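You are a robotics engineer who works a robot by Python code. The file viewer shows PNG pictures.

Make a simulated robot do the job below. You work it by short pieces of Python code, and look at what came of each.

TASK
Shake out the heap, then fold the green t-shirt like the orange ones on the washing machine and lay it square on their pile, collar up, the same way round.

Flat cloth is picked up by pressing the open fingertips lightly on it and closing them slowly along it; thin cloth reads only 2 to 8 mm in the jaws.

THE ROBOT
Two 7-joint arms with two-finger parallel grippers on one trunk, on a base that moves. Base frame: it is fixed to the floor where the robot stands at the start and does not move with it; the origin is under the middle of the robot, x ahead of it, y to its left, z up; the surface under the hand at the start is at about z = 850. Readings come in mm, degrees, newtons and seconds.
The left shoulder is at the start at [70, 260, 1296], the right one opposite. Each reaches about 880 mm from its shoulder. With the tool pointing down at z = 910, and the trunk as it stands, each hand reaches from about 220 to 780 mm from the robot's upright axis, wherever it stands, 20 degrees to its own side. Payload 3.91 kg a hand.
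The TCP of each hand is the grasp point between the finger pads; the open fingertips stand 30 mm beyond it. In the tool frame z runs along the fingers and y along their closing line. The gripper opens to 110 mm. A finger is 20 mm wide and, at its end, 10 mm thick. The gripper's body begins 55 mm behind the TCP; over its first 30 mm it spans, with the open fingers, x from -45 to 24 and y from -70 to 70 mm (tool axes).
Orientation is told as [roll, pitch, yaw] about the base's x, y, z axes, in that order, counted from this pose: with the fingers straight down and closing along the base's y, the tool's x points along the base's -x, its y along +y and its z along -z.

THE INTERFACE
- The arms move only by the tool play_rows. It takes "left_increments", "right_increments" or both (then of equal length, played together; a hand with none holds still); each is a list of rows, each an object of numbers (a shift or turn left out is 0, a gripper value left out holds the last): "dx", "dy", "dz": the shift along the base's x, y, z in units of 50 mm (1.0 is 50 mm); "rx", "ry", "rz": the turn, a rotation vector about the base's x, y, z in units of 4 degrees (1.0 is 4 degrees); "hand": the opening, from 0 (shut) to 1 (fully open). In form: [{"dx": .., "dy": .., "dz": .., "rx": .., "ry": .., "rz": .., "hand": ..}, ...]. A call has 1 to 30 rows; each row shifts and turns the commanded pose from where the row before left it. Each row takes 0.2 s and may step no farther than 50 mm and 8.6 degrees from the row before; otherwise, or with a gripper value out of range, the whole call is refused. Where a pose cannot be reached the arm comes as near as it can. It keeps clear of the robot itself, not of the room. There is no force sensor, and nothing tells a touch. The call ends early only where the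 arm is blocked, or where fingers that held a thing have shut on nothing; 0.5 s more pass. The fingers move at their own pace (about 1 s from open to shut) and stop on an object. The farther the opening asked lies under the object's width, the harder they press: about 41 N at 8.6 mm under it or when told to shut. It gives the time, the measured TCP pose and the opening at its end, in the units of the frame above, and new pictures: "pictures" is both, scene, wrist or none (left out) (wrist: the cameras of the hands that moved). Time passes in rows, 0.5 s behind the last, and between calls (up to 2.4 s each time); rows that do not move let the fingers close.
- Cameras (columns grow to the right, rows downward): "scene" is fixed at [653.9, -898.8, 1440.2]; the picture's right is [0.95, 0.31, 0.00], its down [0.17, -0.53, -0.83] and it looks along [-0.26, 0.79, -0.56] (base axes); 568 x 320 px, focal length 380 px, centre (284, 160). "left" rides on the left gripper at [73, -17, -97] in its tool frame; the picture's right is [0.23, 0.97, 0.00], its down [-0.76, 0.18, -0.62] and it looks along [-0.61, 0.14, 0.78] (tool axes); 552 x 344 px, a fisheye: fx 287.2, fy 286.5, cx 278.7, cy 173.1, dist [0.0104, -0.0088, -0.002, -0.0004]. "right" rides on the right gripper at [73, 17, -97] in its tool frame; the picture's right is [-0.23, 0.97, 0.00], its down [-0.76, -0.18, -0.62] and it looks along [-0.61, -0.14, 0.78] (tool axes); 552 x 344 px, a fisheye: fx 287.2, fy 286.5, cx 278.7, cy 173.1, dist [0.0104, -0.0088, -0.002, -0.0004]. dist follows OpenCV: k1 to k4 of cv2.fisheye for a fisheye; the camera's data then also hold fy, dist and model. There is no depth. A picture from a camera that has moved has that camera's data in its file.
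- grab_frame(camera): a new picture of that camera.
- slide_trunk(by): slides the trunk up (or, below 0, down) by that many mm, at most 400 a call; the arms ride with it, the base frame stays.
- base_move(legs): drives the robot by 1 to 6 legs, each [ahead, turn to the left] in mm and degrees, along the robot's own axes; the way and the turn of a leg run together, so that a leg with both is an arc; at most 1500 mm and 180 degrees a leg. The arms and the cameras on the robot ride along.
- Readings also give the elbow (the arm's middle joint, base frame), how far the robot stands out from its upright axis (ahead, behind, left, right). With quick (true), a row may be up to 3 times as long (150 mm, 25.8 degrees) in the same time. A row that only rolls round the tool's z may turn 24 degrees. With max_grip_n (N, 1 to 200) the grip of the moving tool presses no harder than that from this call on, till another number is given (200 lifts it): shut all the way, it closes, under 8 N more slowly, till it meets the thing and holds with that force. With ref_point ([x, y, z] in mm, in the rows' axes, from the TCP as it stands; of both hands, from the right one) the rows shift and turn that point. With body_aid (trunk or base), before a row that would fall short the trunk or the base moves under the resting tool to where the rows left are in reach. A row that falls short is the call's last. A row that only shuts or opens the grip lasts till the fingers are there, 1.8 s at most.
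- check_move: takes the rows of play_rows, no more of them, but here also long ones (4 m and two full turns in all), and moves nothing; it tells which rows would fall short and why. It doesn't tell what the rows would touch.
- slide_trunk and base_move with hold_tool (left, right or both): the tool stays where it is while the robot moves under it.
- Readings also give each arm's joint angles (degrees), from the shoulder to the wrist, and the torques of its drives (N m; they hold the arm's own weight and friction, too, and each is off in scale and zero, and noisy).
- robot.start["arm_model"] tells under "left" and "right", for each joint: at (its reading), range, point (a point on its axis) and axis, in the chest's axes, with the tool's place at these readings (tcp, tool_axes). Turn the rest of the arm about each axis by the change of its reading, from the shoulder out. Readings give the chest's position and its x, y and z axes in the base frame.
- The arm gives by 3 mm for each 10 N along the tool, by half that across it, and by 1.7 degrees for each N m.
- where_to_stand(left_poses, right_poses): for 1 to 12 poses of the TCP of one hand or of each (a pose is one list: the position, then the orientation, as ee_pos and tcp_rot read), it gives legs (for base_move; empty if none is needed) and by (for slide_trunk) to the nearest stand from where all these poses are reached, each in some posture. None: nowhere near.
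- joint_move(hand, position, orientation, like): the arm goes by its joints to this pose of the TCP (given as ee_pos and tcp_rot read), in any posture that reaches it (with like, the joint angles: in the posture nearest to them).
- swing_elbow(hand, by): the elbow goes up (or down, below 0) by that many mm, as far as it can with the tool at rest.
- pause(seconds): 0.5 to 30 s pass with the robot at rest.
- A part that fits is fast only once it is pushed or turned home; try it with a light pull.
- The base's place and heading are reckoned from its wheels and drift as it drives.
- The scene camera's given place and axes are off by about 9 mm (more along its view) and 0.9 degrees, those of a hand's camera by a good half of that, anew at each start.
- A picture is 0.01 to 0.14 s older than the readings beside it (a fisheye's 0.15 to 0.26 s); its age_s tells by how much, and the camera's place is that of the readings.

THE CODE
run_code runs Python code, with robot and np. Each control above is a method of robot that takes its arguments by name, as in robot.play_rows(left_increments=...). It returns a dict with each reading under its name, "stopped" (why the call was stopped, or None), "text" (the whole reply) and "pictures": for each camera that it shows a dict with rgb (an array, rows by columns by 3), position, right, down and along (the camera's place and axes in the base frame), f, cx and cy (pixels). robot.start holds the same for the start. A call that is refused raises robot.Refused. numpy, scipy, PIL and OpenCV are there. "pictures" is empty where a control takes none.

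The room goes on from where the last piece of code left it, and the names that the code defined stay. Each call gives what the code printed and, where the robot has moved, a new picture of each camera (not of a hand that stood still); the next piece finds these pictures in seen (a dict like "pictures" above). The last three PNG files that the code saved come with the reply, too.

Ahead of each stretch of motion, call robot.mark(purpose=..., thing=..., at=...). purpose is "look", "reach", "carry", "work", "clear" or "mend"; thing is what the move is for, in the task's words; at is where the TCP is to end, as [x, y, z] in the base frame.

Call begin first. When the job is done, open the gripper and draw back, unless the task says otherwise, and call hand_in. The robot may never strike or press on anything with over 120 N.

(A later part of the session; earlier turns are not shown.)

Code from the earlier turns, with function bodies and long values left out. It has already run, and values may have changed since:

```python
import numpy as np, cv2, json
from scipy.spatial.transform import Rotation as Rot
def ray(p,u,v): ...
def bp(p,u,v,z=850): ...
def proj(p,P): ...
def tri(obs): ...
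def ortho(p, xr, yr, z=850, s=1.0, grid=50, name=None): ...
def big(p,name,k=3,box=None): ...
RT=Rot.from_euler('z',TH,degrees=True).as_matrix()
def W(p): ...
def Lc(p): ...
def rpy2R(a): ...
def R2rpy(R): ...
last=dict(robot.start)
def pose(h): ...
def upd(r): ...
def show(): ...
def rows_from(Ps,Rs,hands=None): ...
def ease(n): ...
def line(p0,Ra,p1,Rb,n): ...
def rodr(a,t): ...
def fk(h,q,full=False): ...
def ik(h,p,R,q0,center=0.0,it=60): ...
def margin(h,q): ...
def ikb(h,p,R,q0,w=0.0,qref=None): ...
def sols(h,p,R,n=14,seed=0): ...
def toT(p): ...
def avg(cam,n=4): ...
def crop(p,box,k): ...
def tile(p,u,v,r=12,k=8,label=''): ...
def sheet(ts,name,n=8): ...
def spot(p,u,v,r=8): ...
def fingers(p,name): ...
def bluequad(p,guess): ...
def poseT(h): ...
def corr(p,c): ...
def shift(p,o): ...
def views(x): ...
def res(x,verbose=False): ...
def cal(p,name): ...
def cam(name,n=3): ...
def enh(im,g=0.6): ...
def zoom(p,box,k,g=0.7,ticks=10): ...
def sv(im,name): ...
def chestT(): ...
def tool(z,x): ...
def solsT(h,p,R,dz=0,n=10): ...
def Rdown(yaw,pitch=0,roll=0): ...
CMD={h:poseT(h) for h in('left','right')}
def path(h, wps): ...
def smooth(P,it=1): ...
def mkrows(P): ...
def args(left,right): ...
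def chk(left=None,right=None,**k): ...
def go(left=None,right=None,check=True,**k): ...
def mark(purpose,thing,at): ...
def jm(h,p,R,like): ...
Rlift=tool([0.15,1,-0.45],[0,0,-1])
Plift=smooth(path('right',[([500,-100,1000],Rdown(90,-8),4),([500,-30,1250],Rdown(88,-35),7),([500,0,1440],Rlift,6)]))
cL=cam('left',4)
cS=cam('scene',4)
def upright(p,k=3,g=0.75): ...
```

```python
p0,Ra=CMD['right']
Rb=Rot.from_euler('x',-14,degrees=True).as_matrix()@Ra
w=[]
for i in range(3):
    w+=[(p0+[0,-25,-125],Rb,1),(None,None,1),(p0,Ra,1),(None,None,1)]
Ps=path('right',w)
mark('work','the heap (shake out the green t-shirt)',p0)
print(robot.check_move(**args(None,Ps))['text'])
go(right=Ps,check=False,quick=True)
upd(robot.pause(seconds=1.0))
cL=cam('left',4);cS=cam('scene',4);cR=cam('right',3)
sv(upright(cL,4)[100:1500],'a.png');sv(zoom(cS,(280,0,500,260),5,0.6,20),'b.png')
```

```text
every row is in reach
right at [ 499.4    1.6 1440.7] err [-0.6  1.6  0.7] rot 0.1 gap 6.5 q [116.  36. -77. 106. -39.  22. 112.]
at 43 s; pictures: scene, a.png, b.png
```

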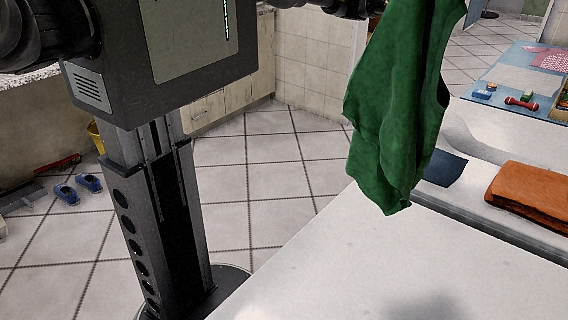

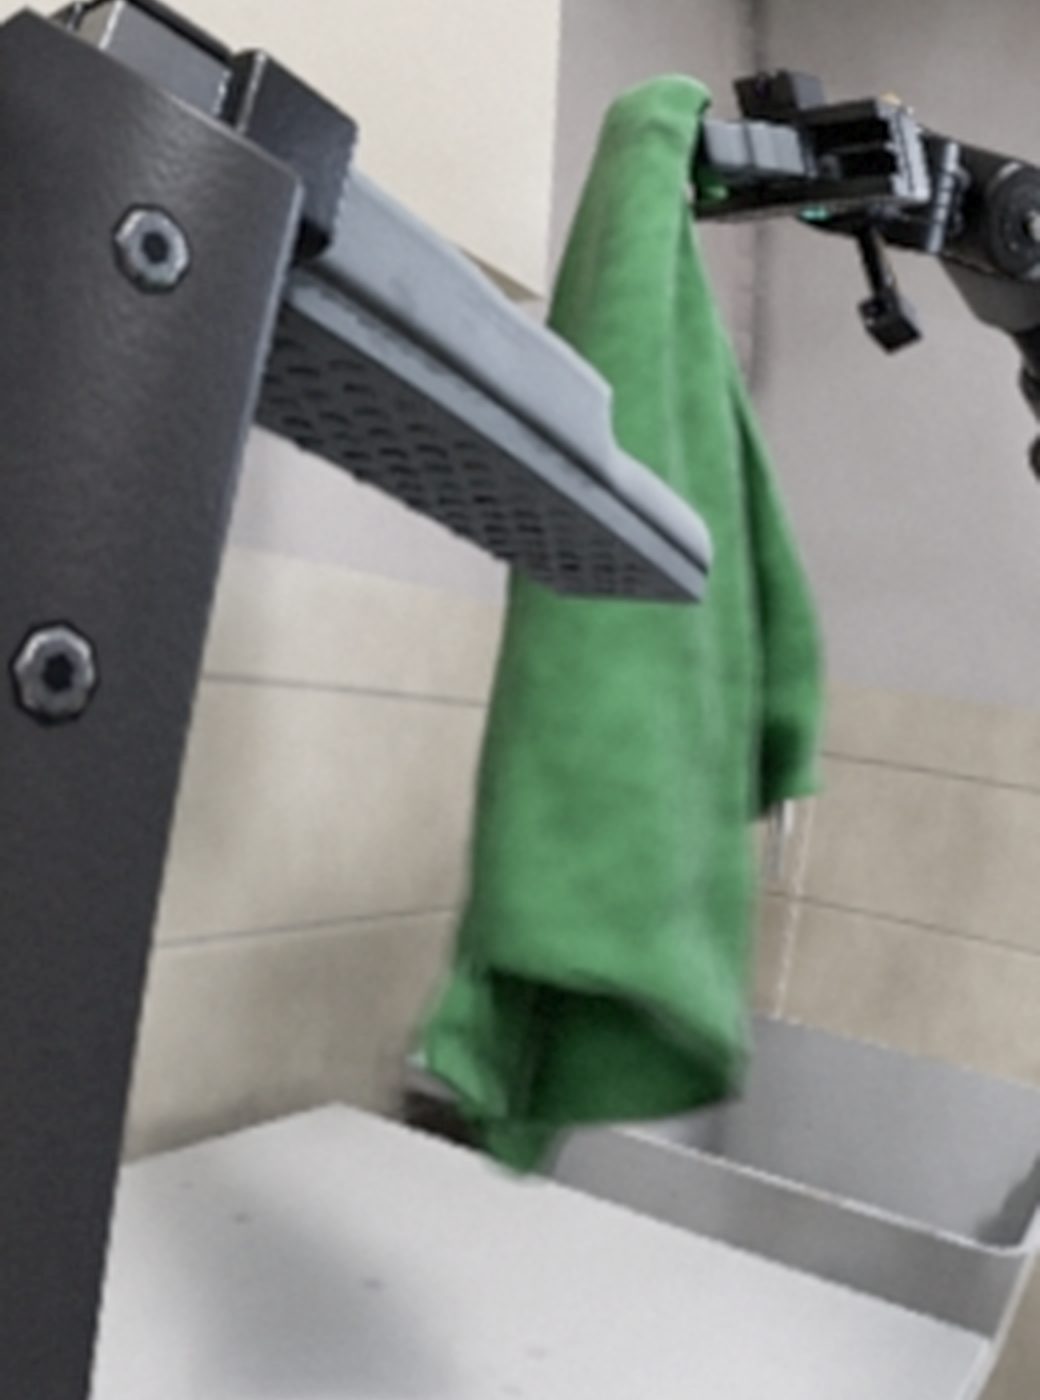

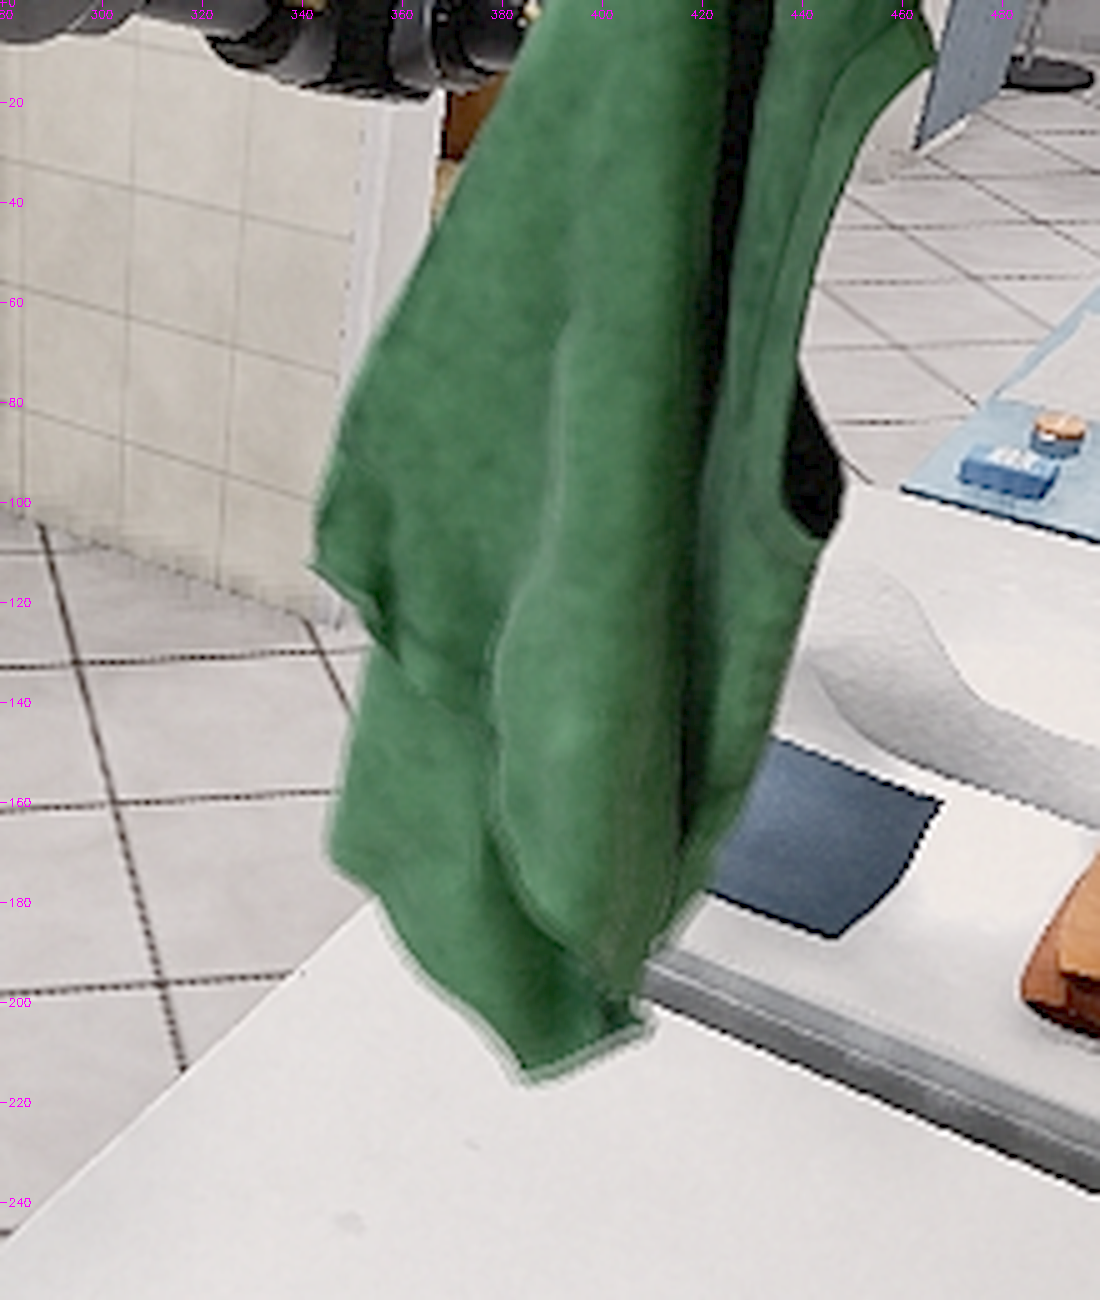

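```python
cL=cam('left',4);cS=cam('scene',4);cR=cam('right',4)
def vplane(p,origin,axis,ar,zr,s=2.0,g=0.6,grid=50):
    # picture re-projected on the vertical plane through origin along axis
    ax=np.array(axis,float);ax/=np.linalg.norm(ax)
    A,Z=np.meshgrid(np.arange(ar[0],ar[1],1/s),np.arange(zr[1],zr[0],-1/s))
    P=np.array([origin[0],origin[1],0.])+A[...,None]*np.r_[ax,0]+Z[...,None]*np.array([0,0,1.])
    uv=proj(p,P).astype(np.float32);im=enh(cv2.remap(p['rgb'],uv[...,0],uv[...,1],cv2.INTER_CUBIC),g).copy()
    ov=im.copy()
    for z in range(int(np.ceil(zr[0]/grid))*grid,zr[1],grid):
        r=int((zr[1]-z)*s);cv2.line(ov,(0,r),(im.shape[1],r),(255,0,0),1);cv2.putText(im,str(z),(2,r-2),0,0.45,(255,0,255),1)
    for a in range(int(np.ceil(ar[0]/grid))*grid,ar[1],grid):
        c=int((a-ar[0])*s);cv2.line(ov,(c,0),(c,im.shape[0]),(255,0,0),1);cv2.putText(im,str(a),(c+2,12),0,0.45,(255,0,255),1)
    return cv2.addWeighted(ov,0.25,im,0.75,0)
print(cS['position'],cL['position'])
sv(np.hstack([vplane(cS,(505,30),(0.92,0.39),(-150,150),(980,1480),2.4),vplane(cL,(505,30),(0.92,0.39),(-150,150),(980,1480),2.4)]),'a.png')
sv(zoom(cR,(60,0,400,230),4,0.5,20),'b.png')
```

```text
[ 679.8 -437.6 1436.9] [ 316.8  417.  1181.7]
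at 44 s; pictures: a.png, b.png
```

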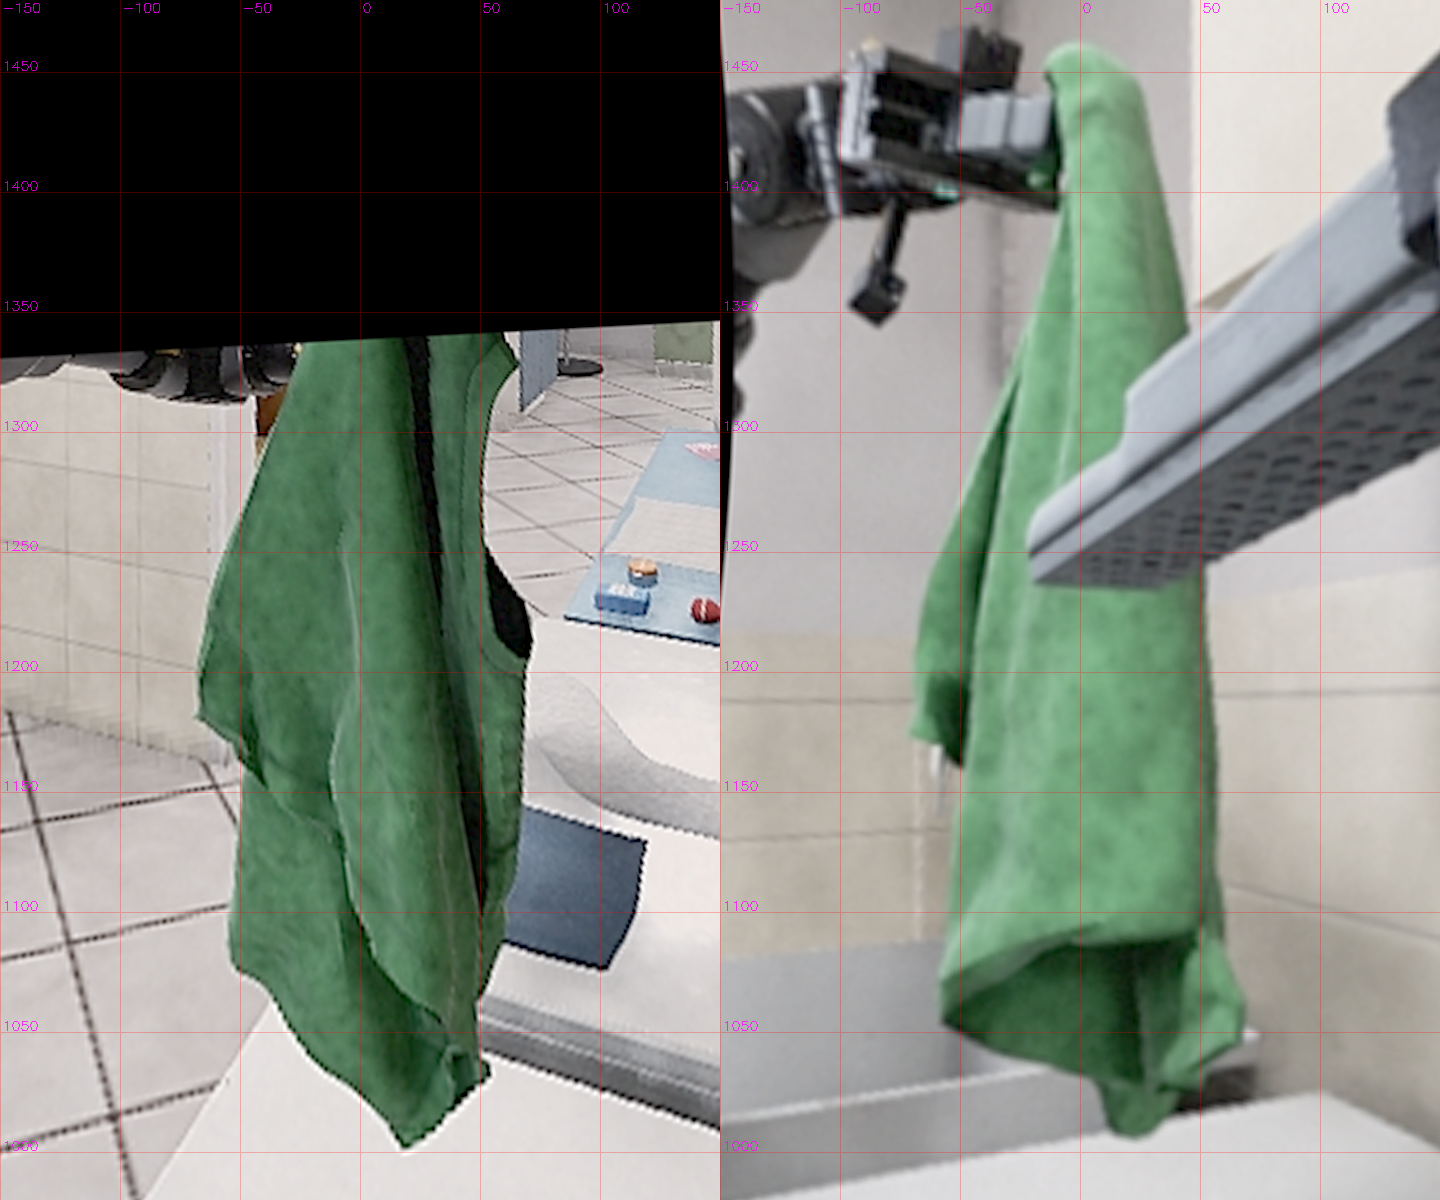

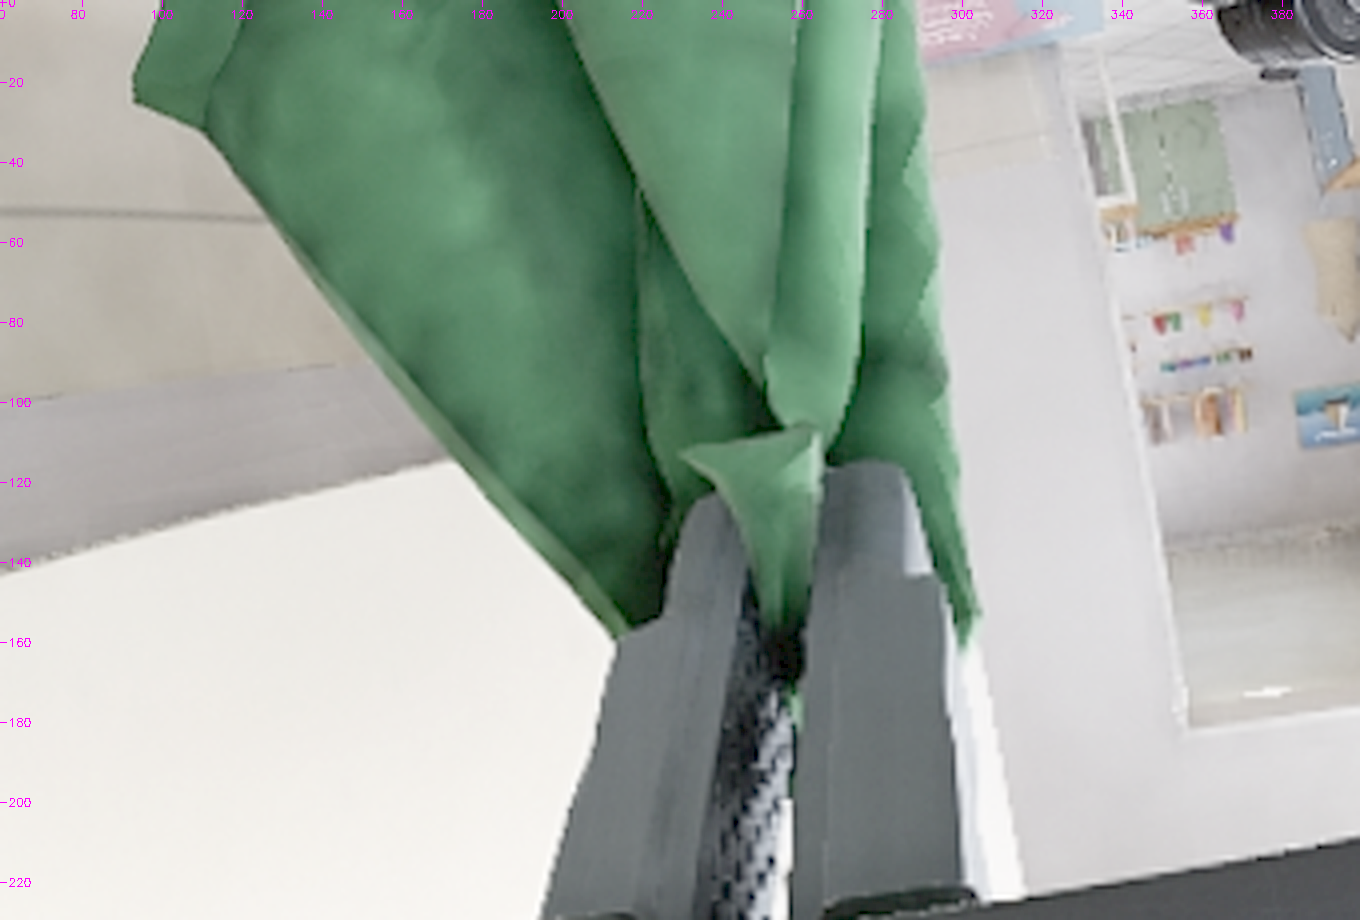

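```python
sv(np.hstack([zoom(cS,(330,0,480,230),5,0.55,10),np.ascontiguousarray(zoom(cL,(150,55,310,170),10,0.55,10))[:,800:1600]]),'a.png')
print('collar top',tri([(cS,466,12),(cR,93,24)]),tri([(cS,461,0.5),(cR,111,33)]))
def frompl(p,a,z):
    P=np.array([505+0.92*a,30+0.39*a,z]);return (p,*proj(p,P))
print('near hem corner',tri([frompl(cS,-68,1181),frompl(cL,-71,1173)]))
print('low tip',tri([frompl(cS,19,1001),frompl(cL,23,1006)]))
print('left fold',tri([frompl(cS,-53,1077),frompl(cL,-58,1057)]))
print('sleeve?',tri([frompl(cS,60,1097),frompl(cL,67,1050)]),tri([frompl(cS,54,1033),frompl(cL,50,1028)]))
```

```text
collar top (array([ 578.7,    0.1, 1341.2]), [0.5, 0.5]) (array([ 569.9,    5. , 1350.4]), [0.6, 0.6])
near hem corner (array([ 435.4,   16.7, 1173.3]), [0.0, 0.0])
low tip (array([ 525.6,   35.1, 1004.3]), [2.3, 2.3])
left fold (array([ 446.3,   26.9, 1062.7]), [1.0, 1.0])
sleeve? (array([ 545.5,   94.8, 1065.1]), [5.0, 5.0]) (array([ 551.7,   53.1, 1029.7]), [2.6, 2.6])
at 44 s; pictures: a.png
```

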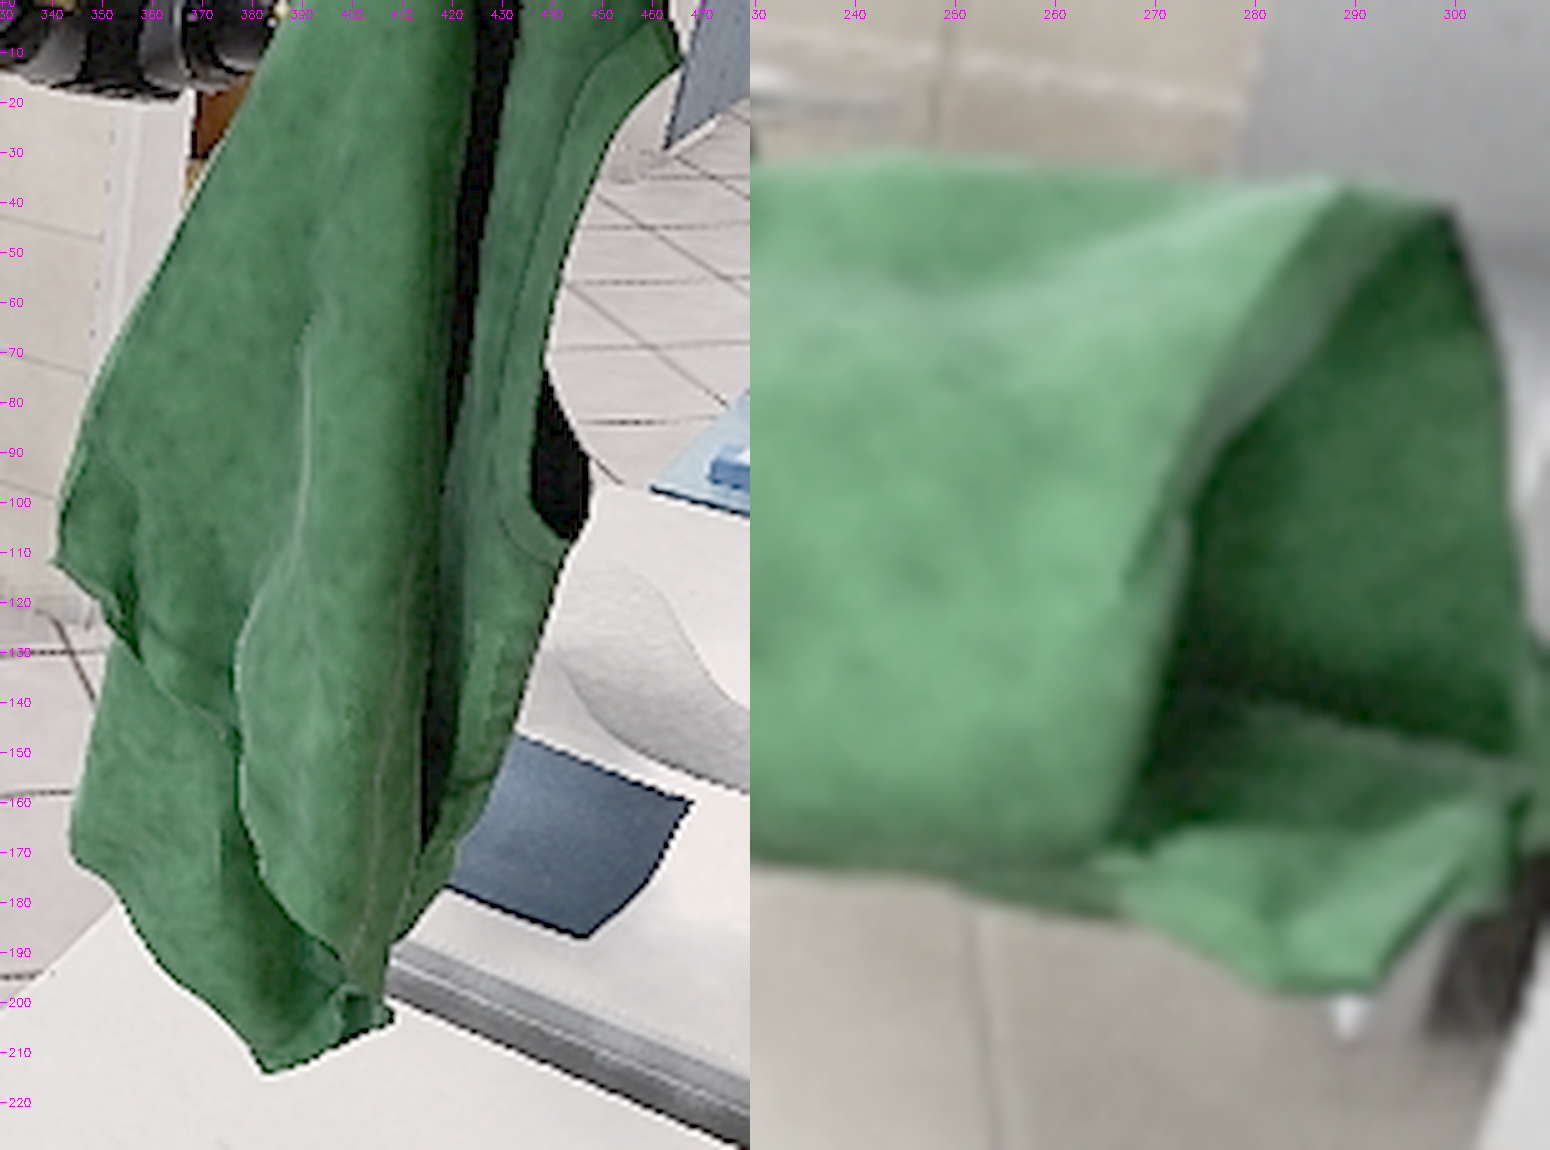

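```python
mark('reach','the green t-shirt (second shoulder)',[470,250,1060])
upd(robot.slide_trunk(by=125,hold_tool='both'));show()
for h in('left','right'): CMD[h]=poseT(h)
RL=tool([0.1,-1,-.15],[0,0,-1])
Pr=path('right',[([490,-30,1375],Rdown(180),17)])
Pl=path('left',[([465,260,1060],RL,17)])
chk(left=Pl,right=Pr)
```

```text
left T [ 380.5  330.2 1149.3] rpyT [-81.5   0.1  -0.1] gap 110.2 q [18.3, 66.4, -30.2, 102.3, -52.7, 52.5, 119.5] elbT [ 125.  614. 1269.]
right T [ 500.8    1.7 1439. ] rpyT [ -0.2 -66.1  81.5] gap 6.5 q [103.7, 39.8, -82.3, 116.2, -32.4, 10.1, 103.8] elbT [ 383. -458. 1496.]
base [152.9, -247.1, -18.7] chest [156.6, -246.5, 1417.9] t 46.3
CHECK: every row is in reach
at 46 s; pictures: scene
```

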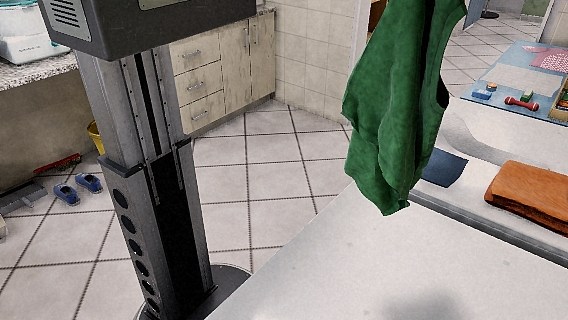

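```python
go(left=Pl,right=Pr)
upd(robot.pause(seconds=0.8))
cL=cam('left',3);cS=cam('scene',3)
sv(np.ascontiguousarray(enh(crop(cL,(100,0,460,240),4),0.6)[::-1,::-1]),'a.png');sv(zoom(cS,(260,0,500,300),4,0.6,20),'b.png')
```

```text
left at [ 465.2  259.2 1060.1] err [ 0.2 -0.8  0.1] rot 0.3 gap 110.2 q [ 33.  52. -54.  85. -40.  46.  28.]
right at [ 490.4  -29.9 1375.7] err [0.4 0.1 0.7] rot 0.5 gap 4.3 q [ 137.    4. -120.   96.  -58.   44.    4.]
at 52 s; pictures: scene, right, left, a.png, b.png
```

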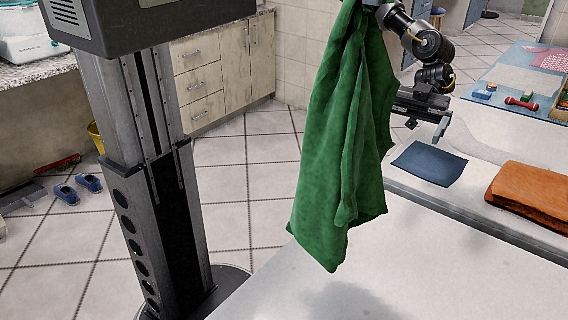

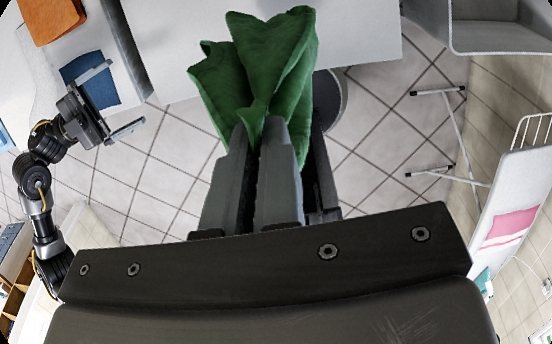

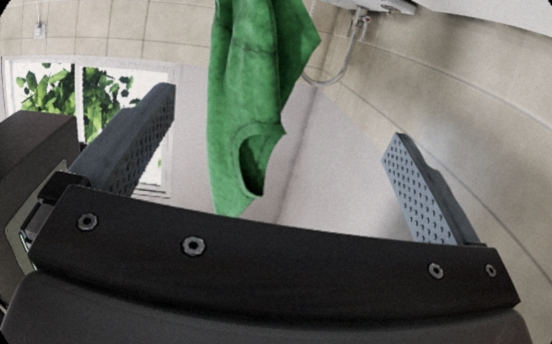

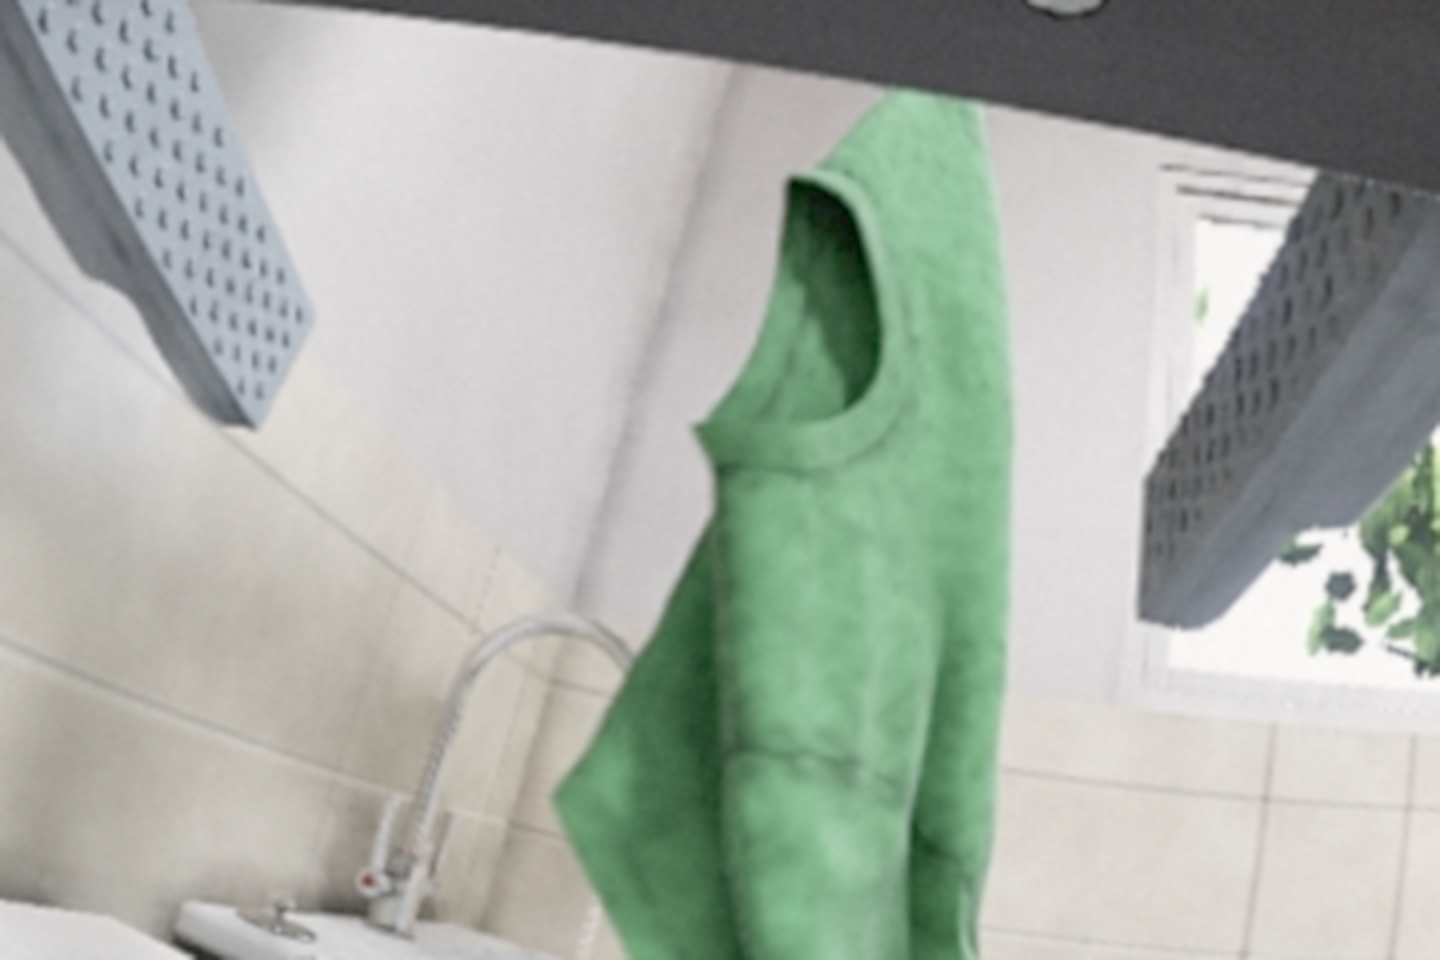

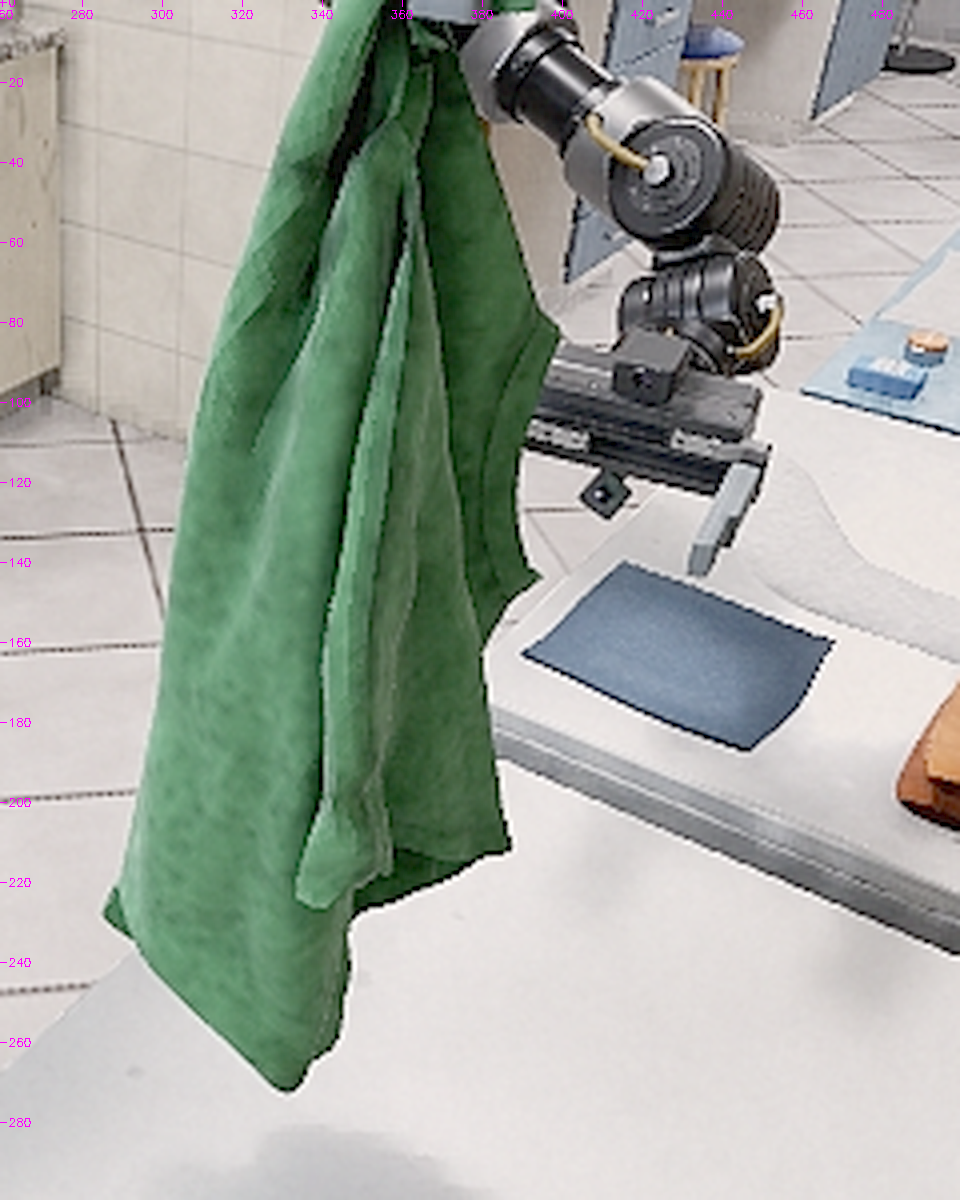

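```python
cL=cam('left',3);cS=cam('scene',3);cR=cam('right',3)
print(cL['position'])
c1=tri([(cL,285.8,132.8),(cS,395.3,143.8)]);c2=tri([(cL,262.5,195),(cS,399.5,82.8)]);print(c1,c2)
print('band base',tri([(cL,280.5,122),(cS,385.5,152)]))
print(proj(cR,c1[0]),proj(cR,c2[0]))
for uv in[(280.5,110),(279,80),(277.5,52),(274,15),(234,40),(240,45)]:
    d=ray(cL,*uv);o=cL['position'];print(uv,[(o+d*(Y-o[1])/d[1]).round() for Y in(60,40,20,0,-20)])
sv(zoom(cR,(170,0,340,170),7,0.55),'a.png');sv(zoom(cL,(190,0,340,160),7,0.6),'b.png')
```

```text
[ 435.1  355.5 1011.4]
(array([ 516.8,   45.4, 1134.9]), [0.5, 0.5]) (array([ 507.7,   42.8, 1230.3]), [0.0, 0.0])
band base (array([ 512.7,   22. , 1130.8]), [0.5, 0.5])
[202.9  39.9] [184.9  71.2]
(280.5, 110) [array([ 500.,   60., 1104.]), array([ 505.,   40., 1110.]), array([ 509.,   20., 1116.]), array([ 513.,    0., 1122.]), array([ 518.,  -20., 1128.])]
(279, 80) [array([ 491.,   60., 1071.]), array([ 494.,   40., 1075.]), array([ 498.,   20., 1079.]), array([ 502.,    0., 1083.]), array([ 506.,  -20., 1087.])]
(277.5, 52) [array([ 482.,   60., 1042.]), array([ 486.,   40., 1044.]), array([ 489.,   20., 1046.]), array([ 492.,    0., 1048.]), array([ 495.,  -20., 1050.])]
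(274, 15) [array([ 470.,   60., 1005.]), array([ 473.,   40., 1005.]), array([ 475.,   20., 1004.]), array([ 477.,    0., 1004.]), array([ 480.,  -20., 1003.])]
(234, 40) [array([ 437.,   60., 1038.]), array([ 437.,   40., 1040.]), array([ 437.,   20., 1042.]), array([ 437.,    0., 1043.]), array([ 437.,  -20., 1045.])]
(240, 45) [array([ 444.,   60., 1042.]), array([ 444.,   40., 1044.]), array([ 445.,   20., 1046.]), array([ 445.,    0., 1048.]), array([ 446.,  -20., 1050.])]
at 52 s; pictures: a.png, b.png
```

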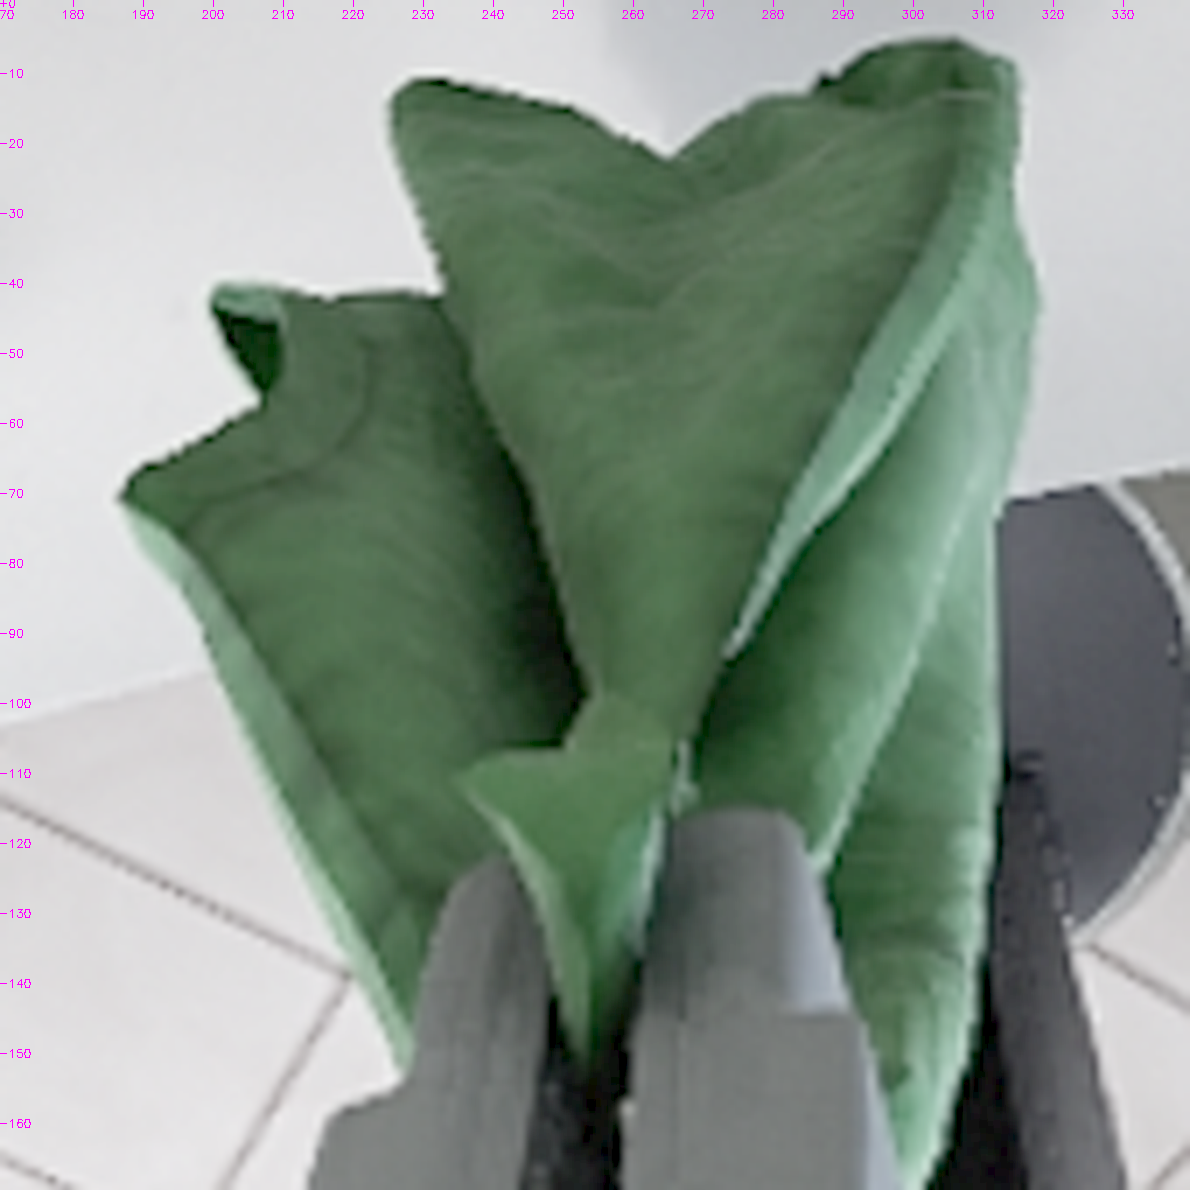

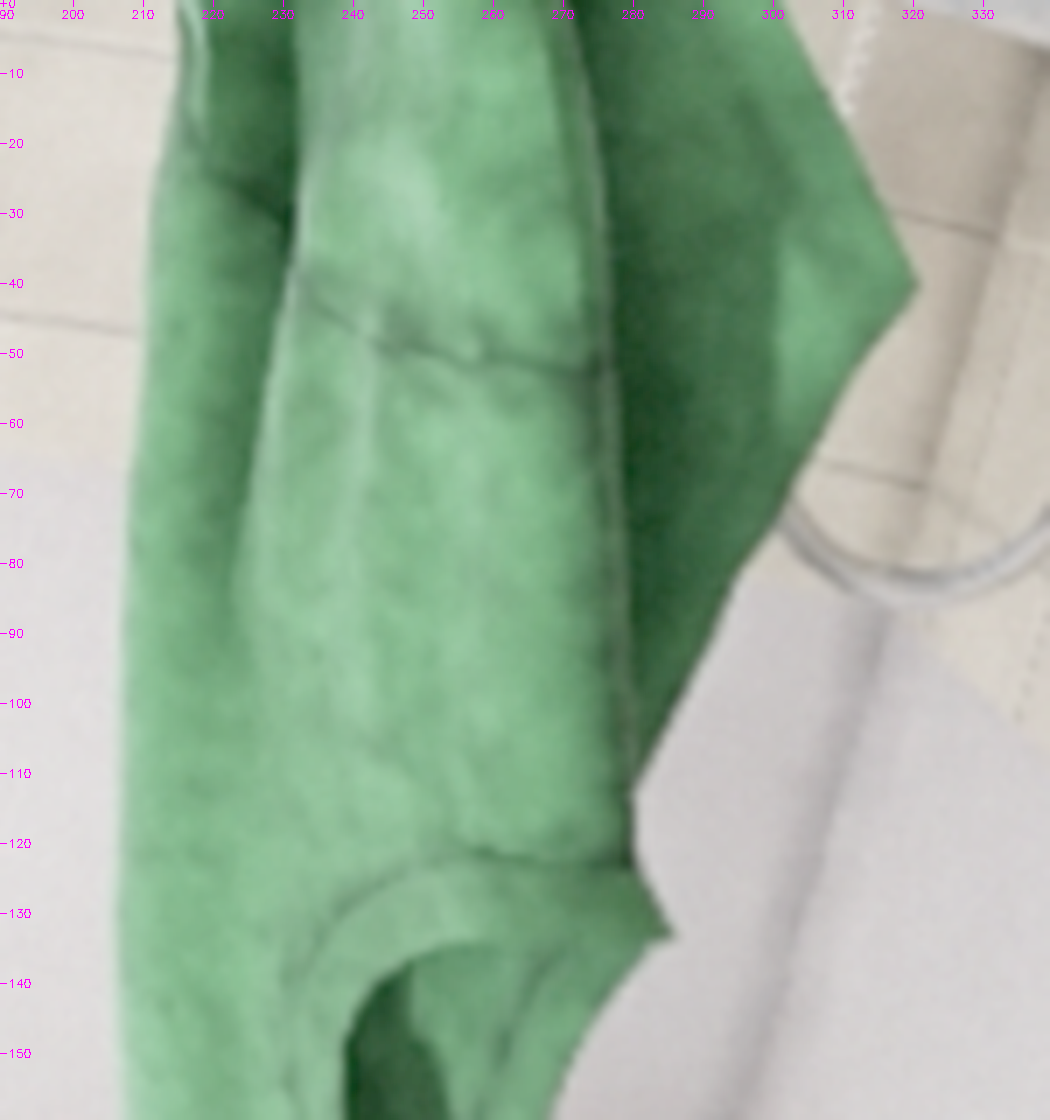

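```python
def densify(pl,n=40):
    pl=np.array(pl,float);return np.vstack([np.linspace(a,b,n,endpoint=False) for a,b in zip(pl[:-1],pl[1:])])
def match(pa,uv,pb,pl):
    best=None
    for q in densify(pl):
        Xx,e=tri([(pa,*uv),(pb,*q)]);d=np.linalg.norm(proj(pb,Xx)-q)
        if best is None or d<best[0]: best=(d,Xx,q)
    return best
edge=[(285.8,132.8),(280,122),(280,110),(279,80),(277,52),(274.5,15),(272,0)]
for uv in[(201,41),(208,40.3),(216,42.3),(225,41.5),(232,42)]: print(uv,match(cR,uv,cL,edge))
print('hem corner',tri([(cL,320.5,40),(cS,386.5,212)]),tri([(cR,227,12),(cS,386.5,212)]))
for Y in(40,20,0,-20):
    d=ray(cL,277,52);o=cL['position'];Pq=o+d*(Y-o[1])/d[1];print(Pq,proj(cR,Pq),proj(cS,Pq))
# silhouette of front fold in scene and left
for uv in[(207,130),(209,70),(215,15)]:
    print('front fold',match(cL,uv,cS,[(315,80),(305,130),(296,190),(286,228)]))
```

```text
(201, 41) (np.float64(0.1915205172264163), array([ 515.8,   48.3, 1133.8]), array([285.8, 132.8]))
(208, 40.3) (np.float64(0.00731101795422138), array([ 514.1,   40.2, 1132.6]), array([283.8, 129. ]))
(216, 42.3) (np.float64(0.0013872113989670913), array([ 506.1,   35.8, 1116.4]), array([280. , 114.2]))
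(225, 41.5) (np.float64(0.006274241264004373), array([ 498.8,   31.2, 1086.3]), array([279.3,  88.2]))
(232, 42) (np.float64(0.025374321531626377), array([ 490. ,   28.4, 1055.5]), array([277.6,  61.1]))
hem corner (array([ 532. ,   26.2, 1019.9]), [0.9, 0.9]) (array([ 531.5,   29.3, 1017.3]), [1.4, 1.4])
[ 485.    40.  1044.1] [226.6  45.4] [366.7 185.1]
[ 488.2   20.  1046.1] [238.6  40.3] [362.8 190.9]
[ 491.3    0.  1048.2] [250.9  35.2] [358.7 197. ]
[ 494.5  -20.  1050.3] [263.6  30.2] [354.4 203.5]
front fold (np.float64(0.010104873872701403), array([ 420.6,  -48.4, 1187.2]), array([307.5, 117.5]))
front fold (np.float64(0.08260280824876402), array([ 410.5,  -50.5, 1095.9]), array([299.1, 169. ]))
front fold (np.float64(0.008140096082560189), array([ 404.4,  -62.6, 1017.8]), array([290.8, 209.9]))
at 52 s; pictures: none, as the robot has not moved
```

```python
RG=tool([-0.2,-1,-.1],[0,0,-1]);G=np.array([474,27,1024.])
mark('reach','the green t-shirt (second shoulder)',G)
go(left=path('left',[(G-RG[:,2]*75,RG,6,0.62)]))
cL=cam('left',3);cS=cam('scene',3);cR=cam('right',3)
im=zoom(cL,(120,0,440,220),4,0.6,20)
for d in(0,30):
    for y in(-34,34):
        u,v=proj(cL,G+RG@[0,y,d]);cv2.circle(im,(int((u-119.5)*4),int((v+.5)*4)),4,(255,0,0),-1)
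sv(im,'a.png');sv(zoom(cR,(120,0,340,130),6,0.55),'b.png')
```

```text
left at [ 487.8   98.7 1031.9] err [-0.8 -1.5  0.6] rot 0.3 gap 68.0 q [ 48.  28. -72.  66. -48.  52.  18.]
at 54 s; pictures: scene, left, a.png, b.png
```

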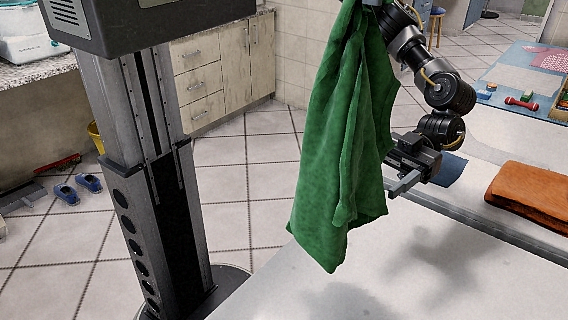

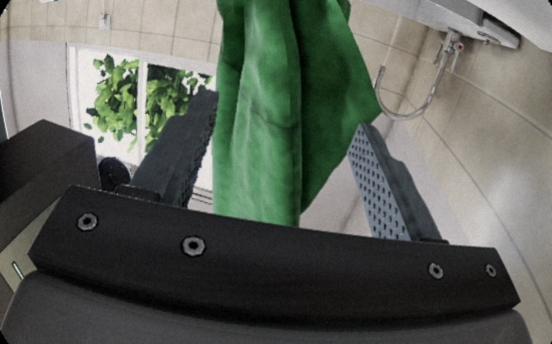

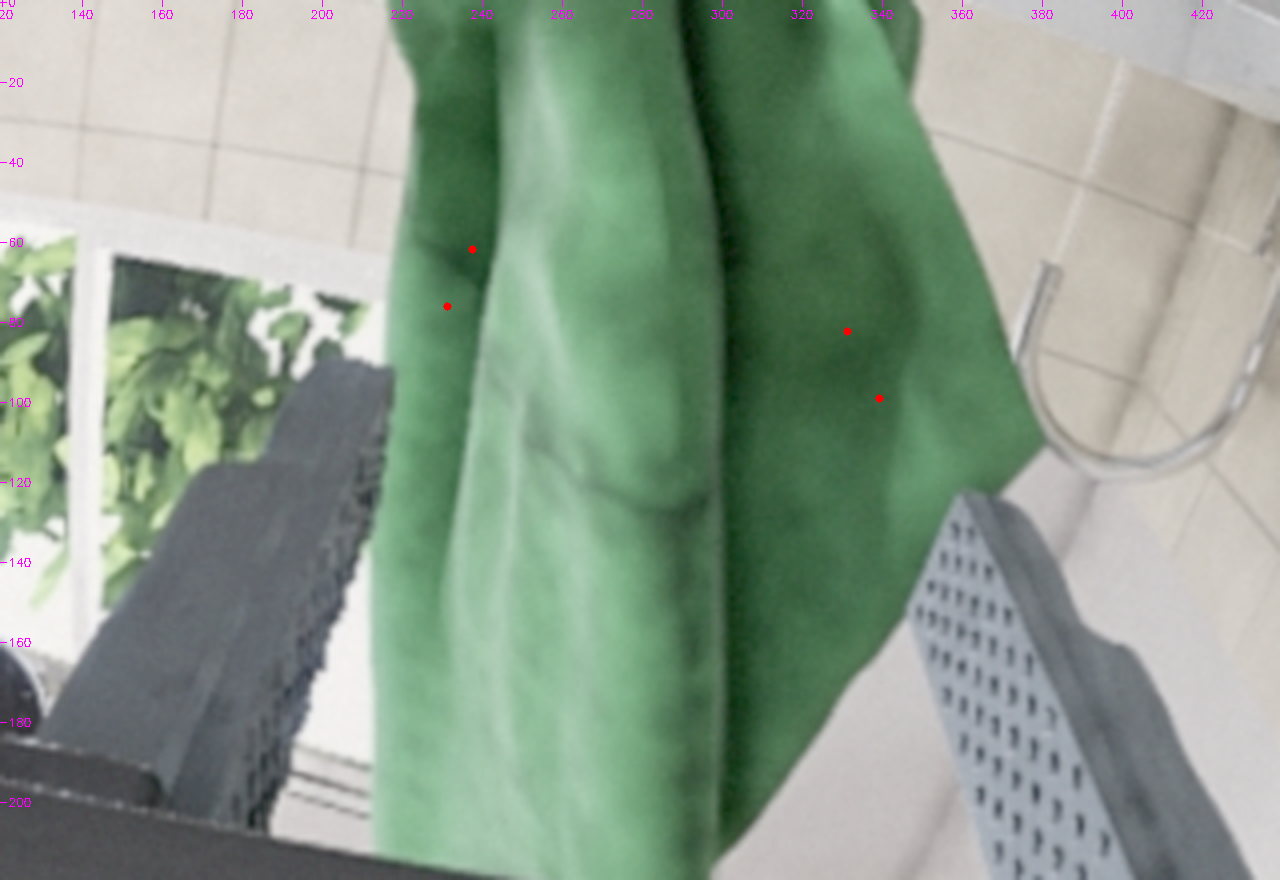

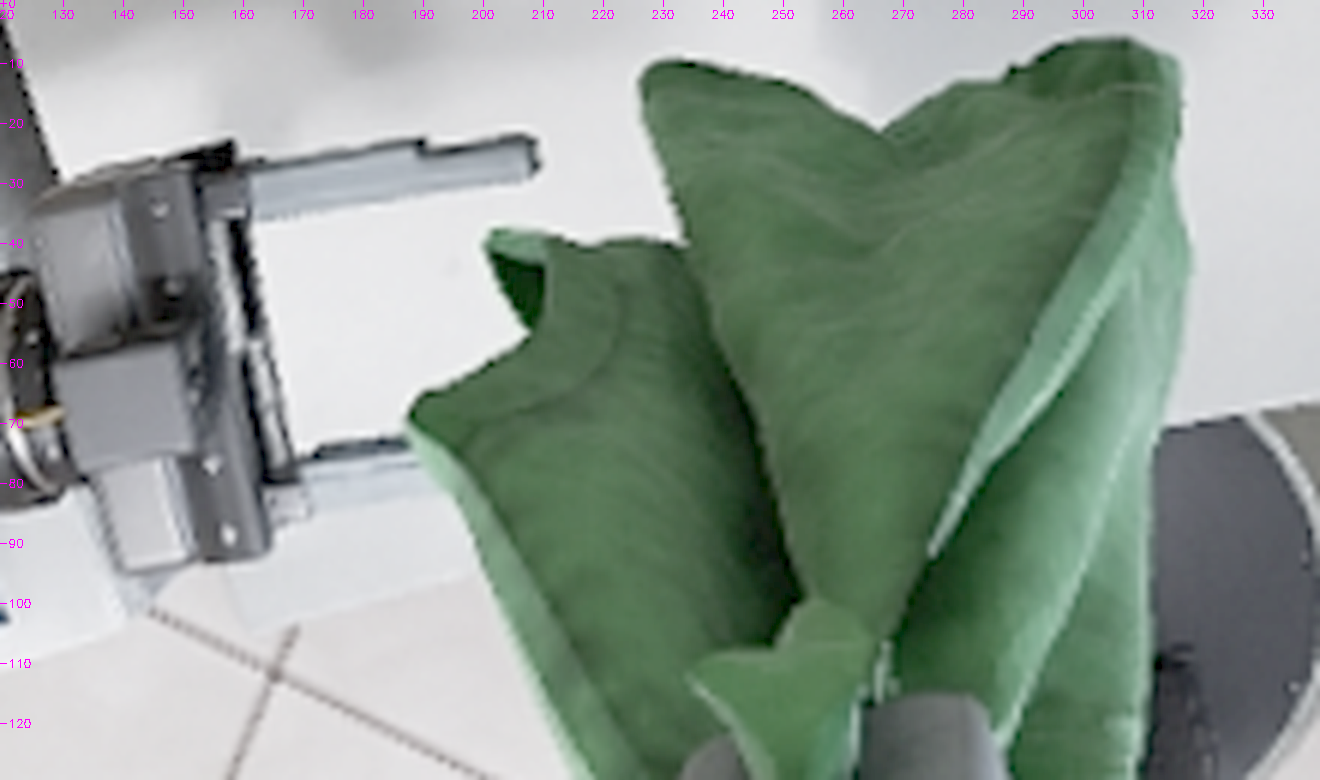

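```python
G2=G+[-3,-3,0]
Pa=path('left',[(G2+RG[:,2]*-35,RG,1),(G2+RG[:,2]*-10,RG,1),(G2,RG,1),(None,None,1),(None,None,4,0.0),(None,None,1,0.0)])
go(left=Pa)
cL=cam('left',2);cR=cam('right',2)
sv(zoom(cL,(120,0,440,220),4,0.6,20),'a.png');sv(zoom(cR,(120,0,340,130),6,0.55),'b.png')
```

```text
left at [ 471.1   22.9 1024.8] err [ 0.1 -1.1  0.8] rot 0.3 gap 6.8 q [ 45.  22. -69.  68. -45.  43.  21.]
at 63 s; pictures: scene, left, a.png, b.png
```

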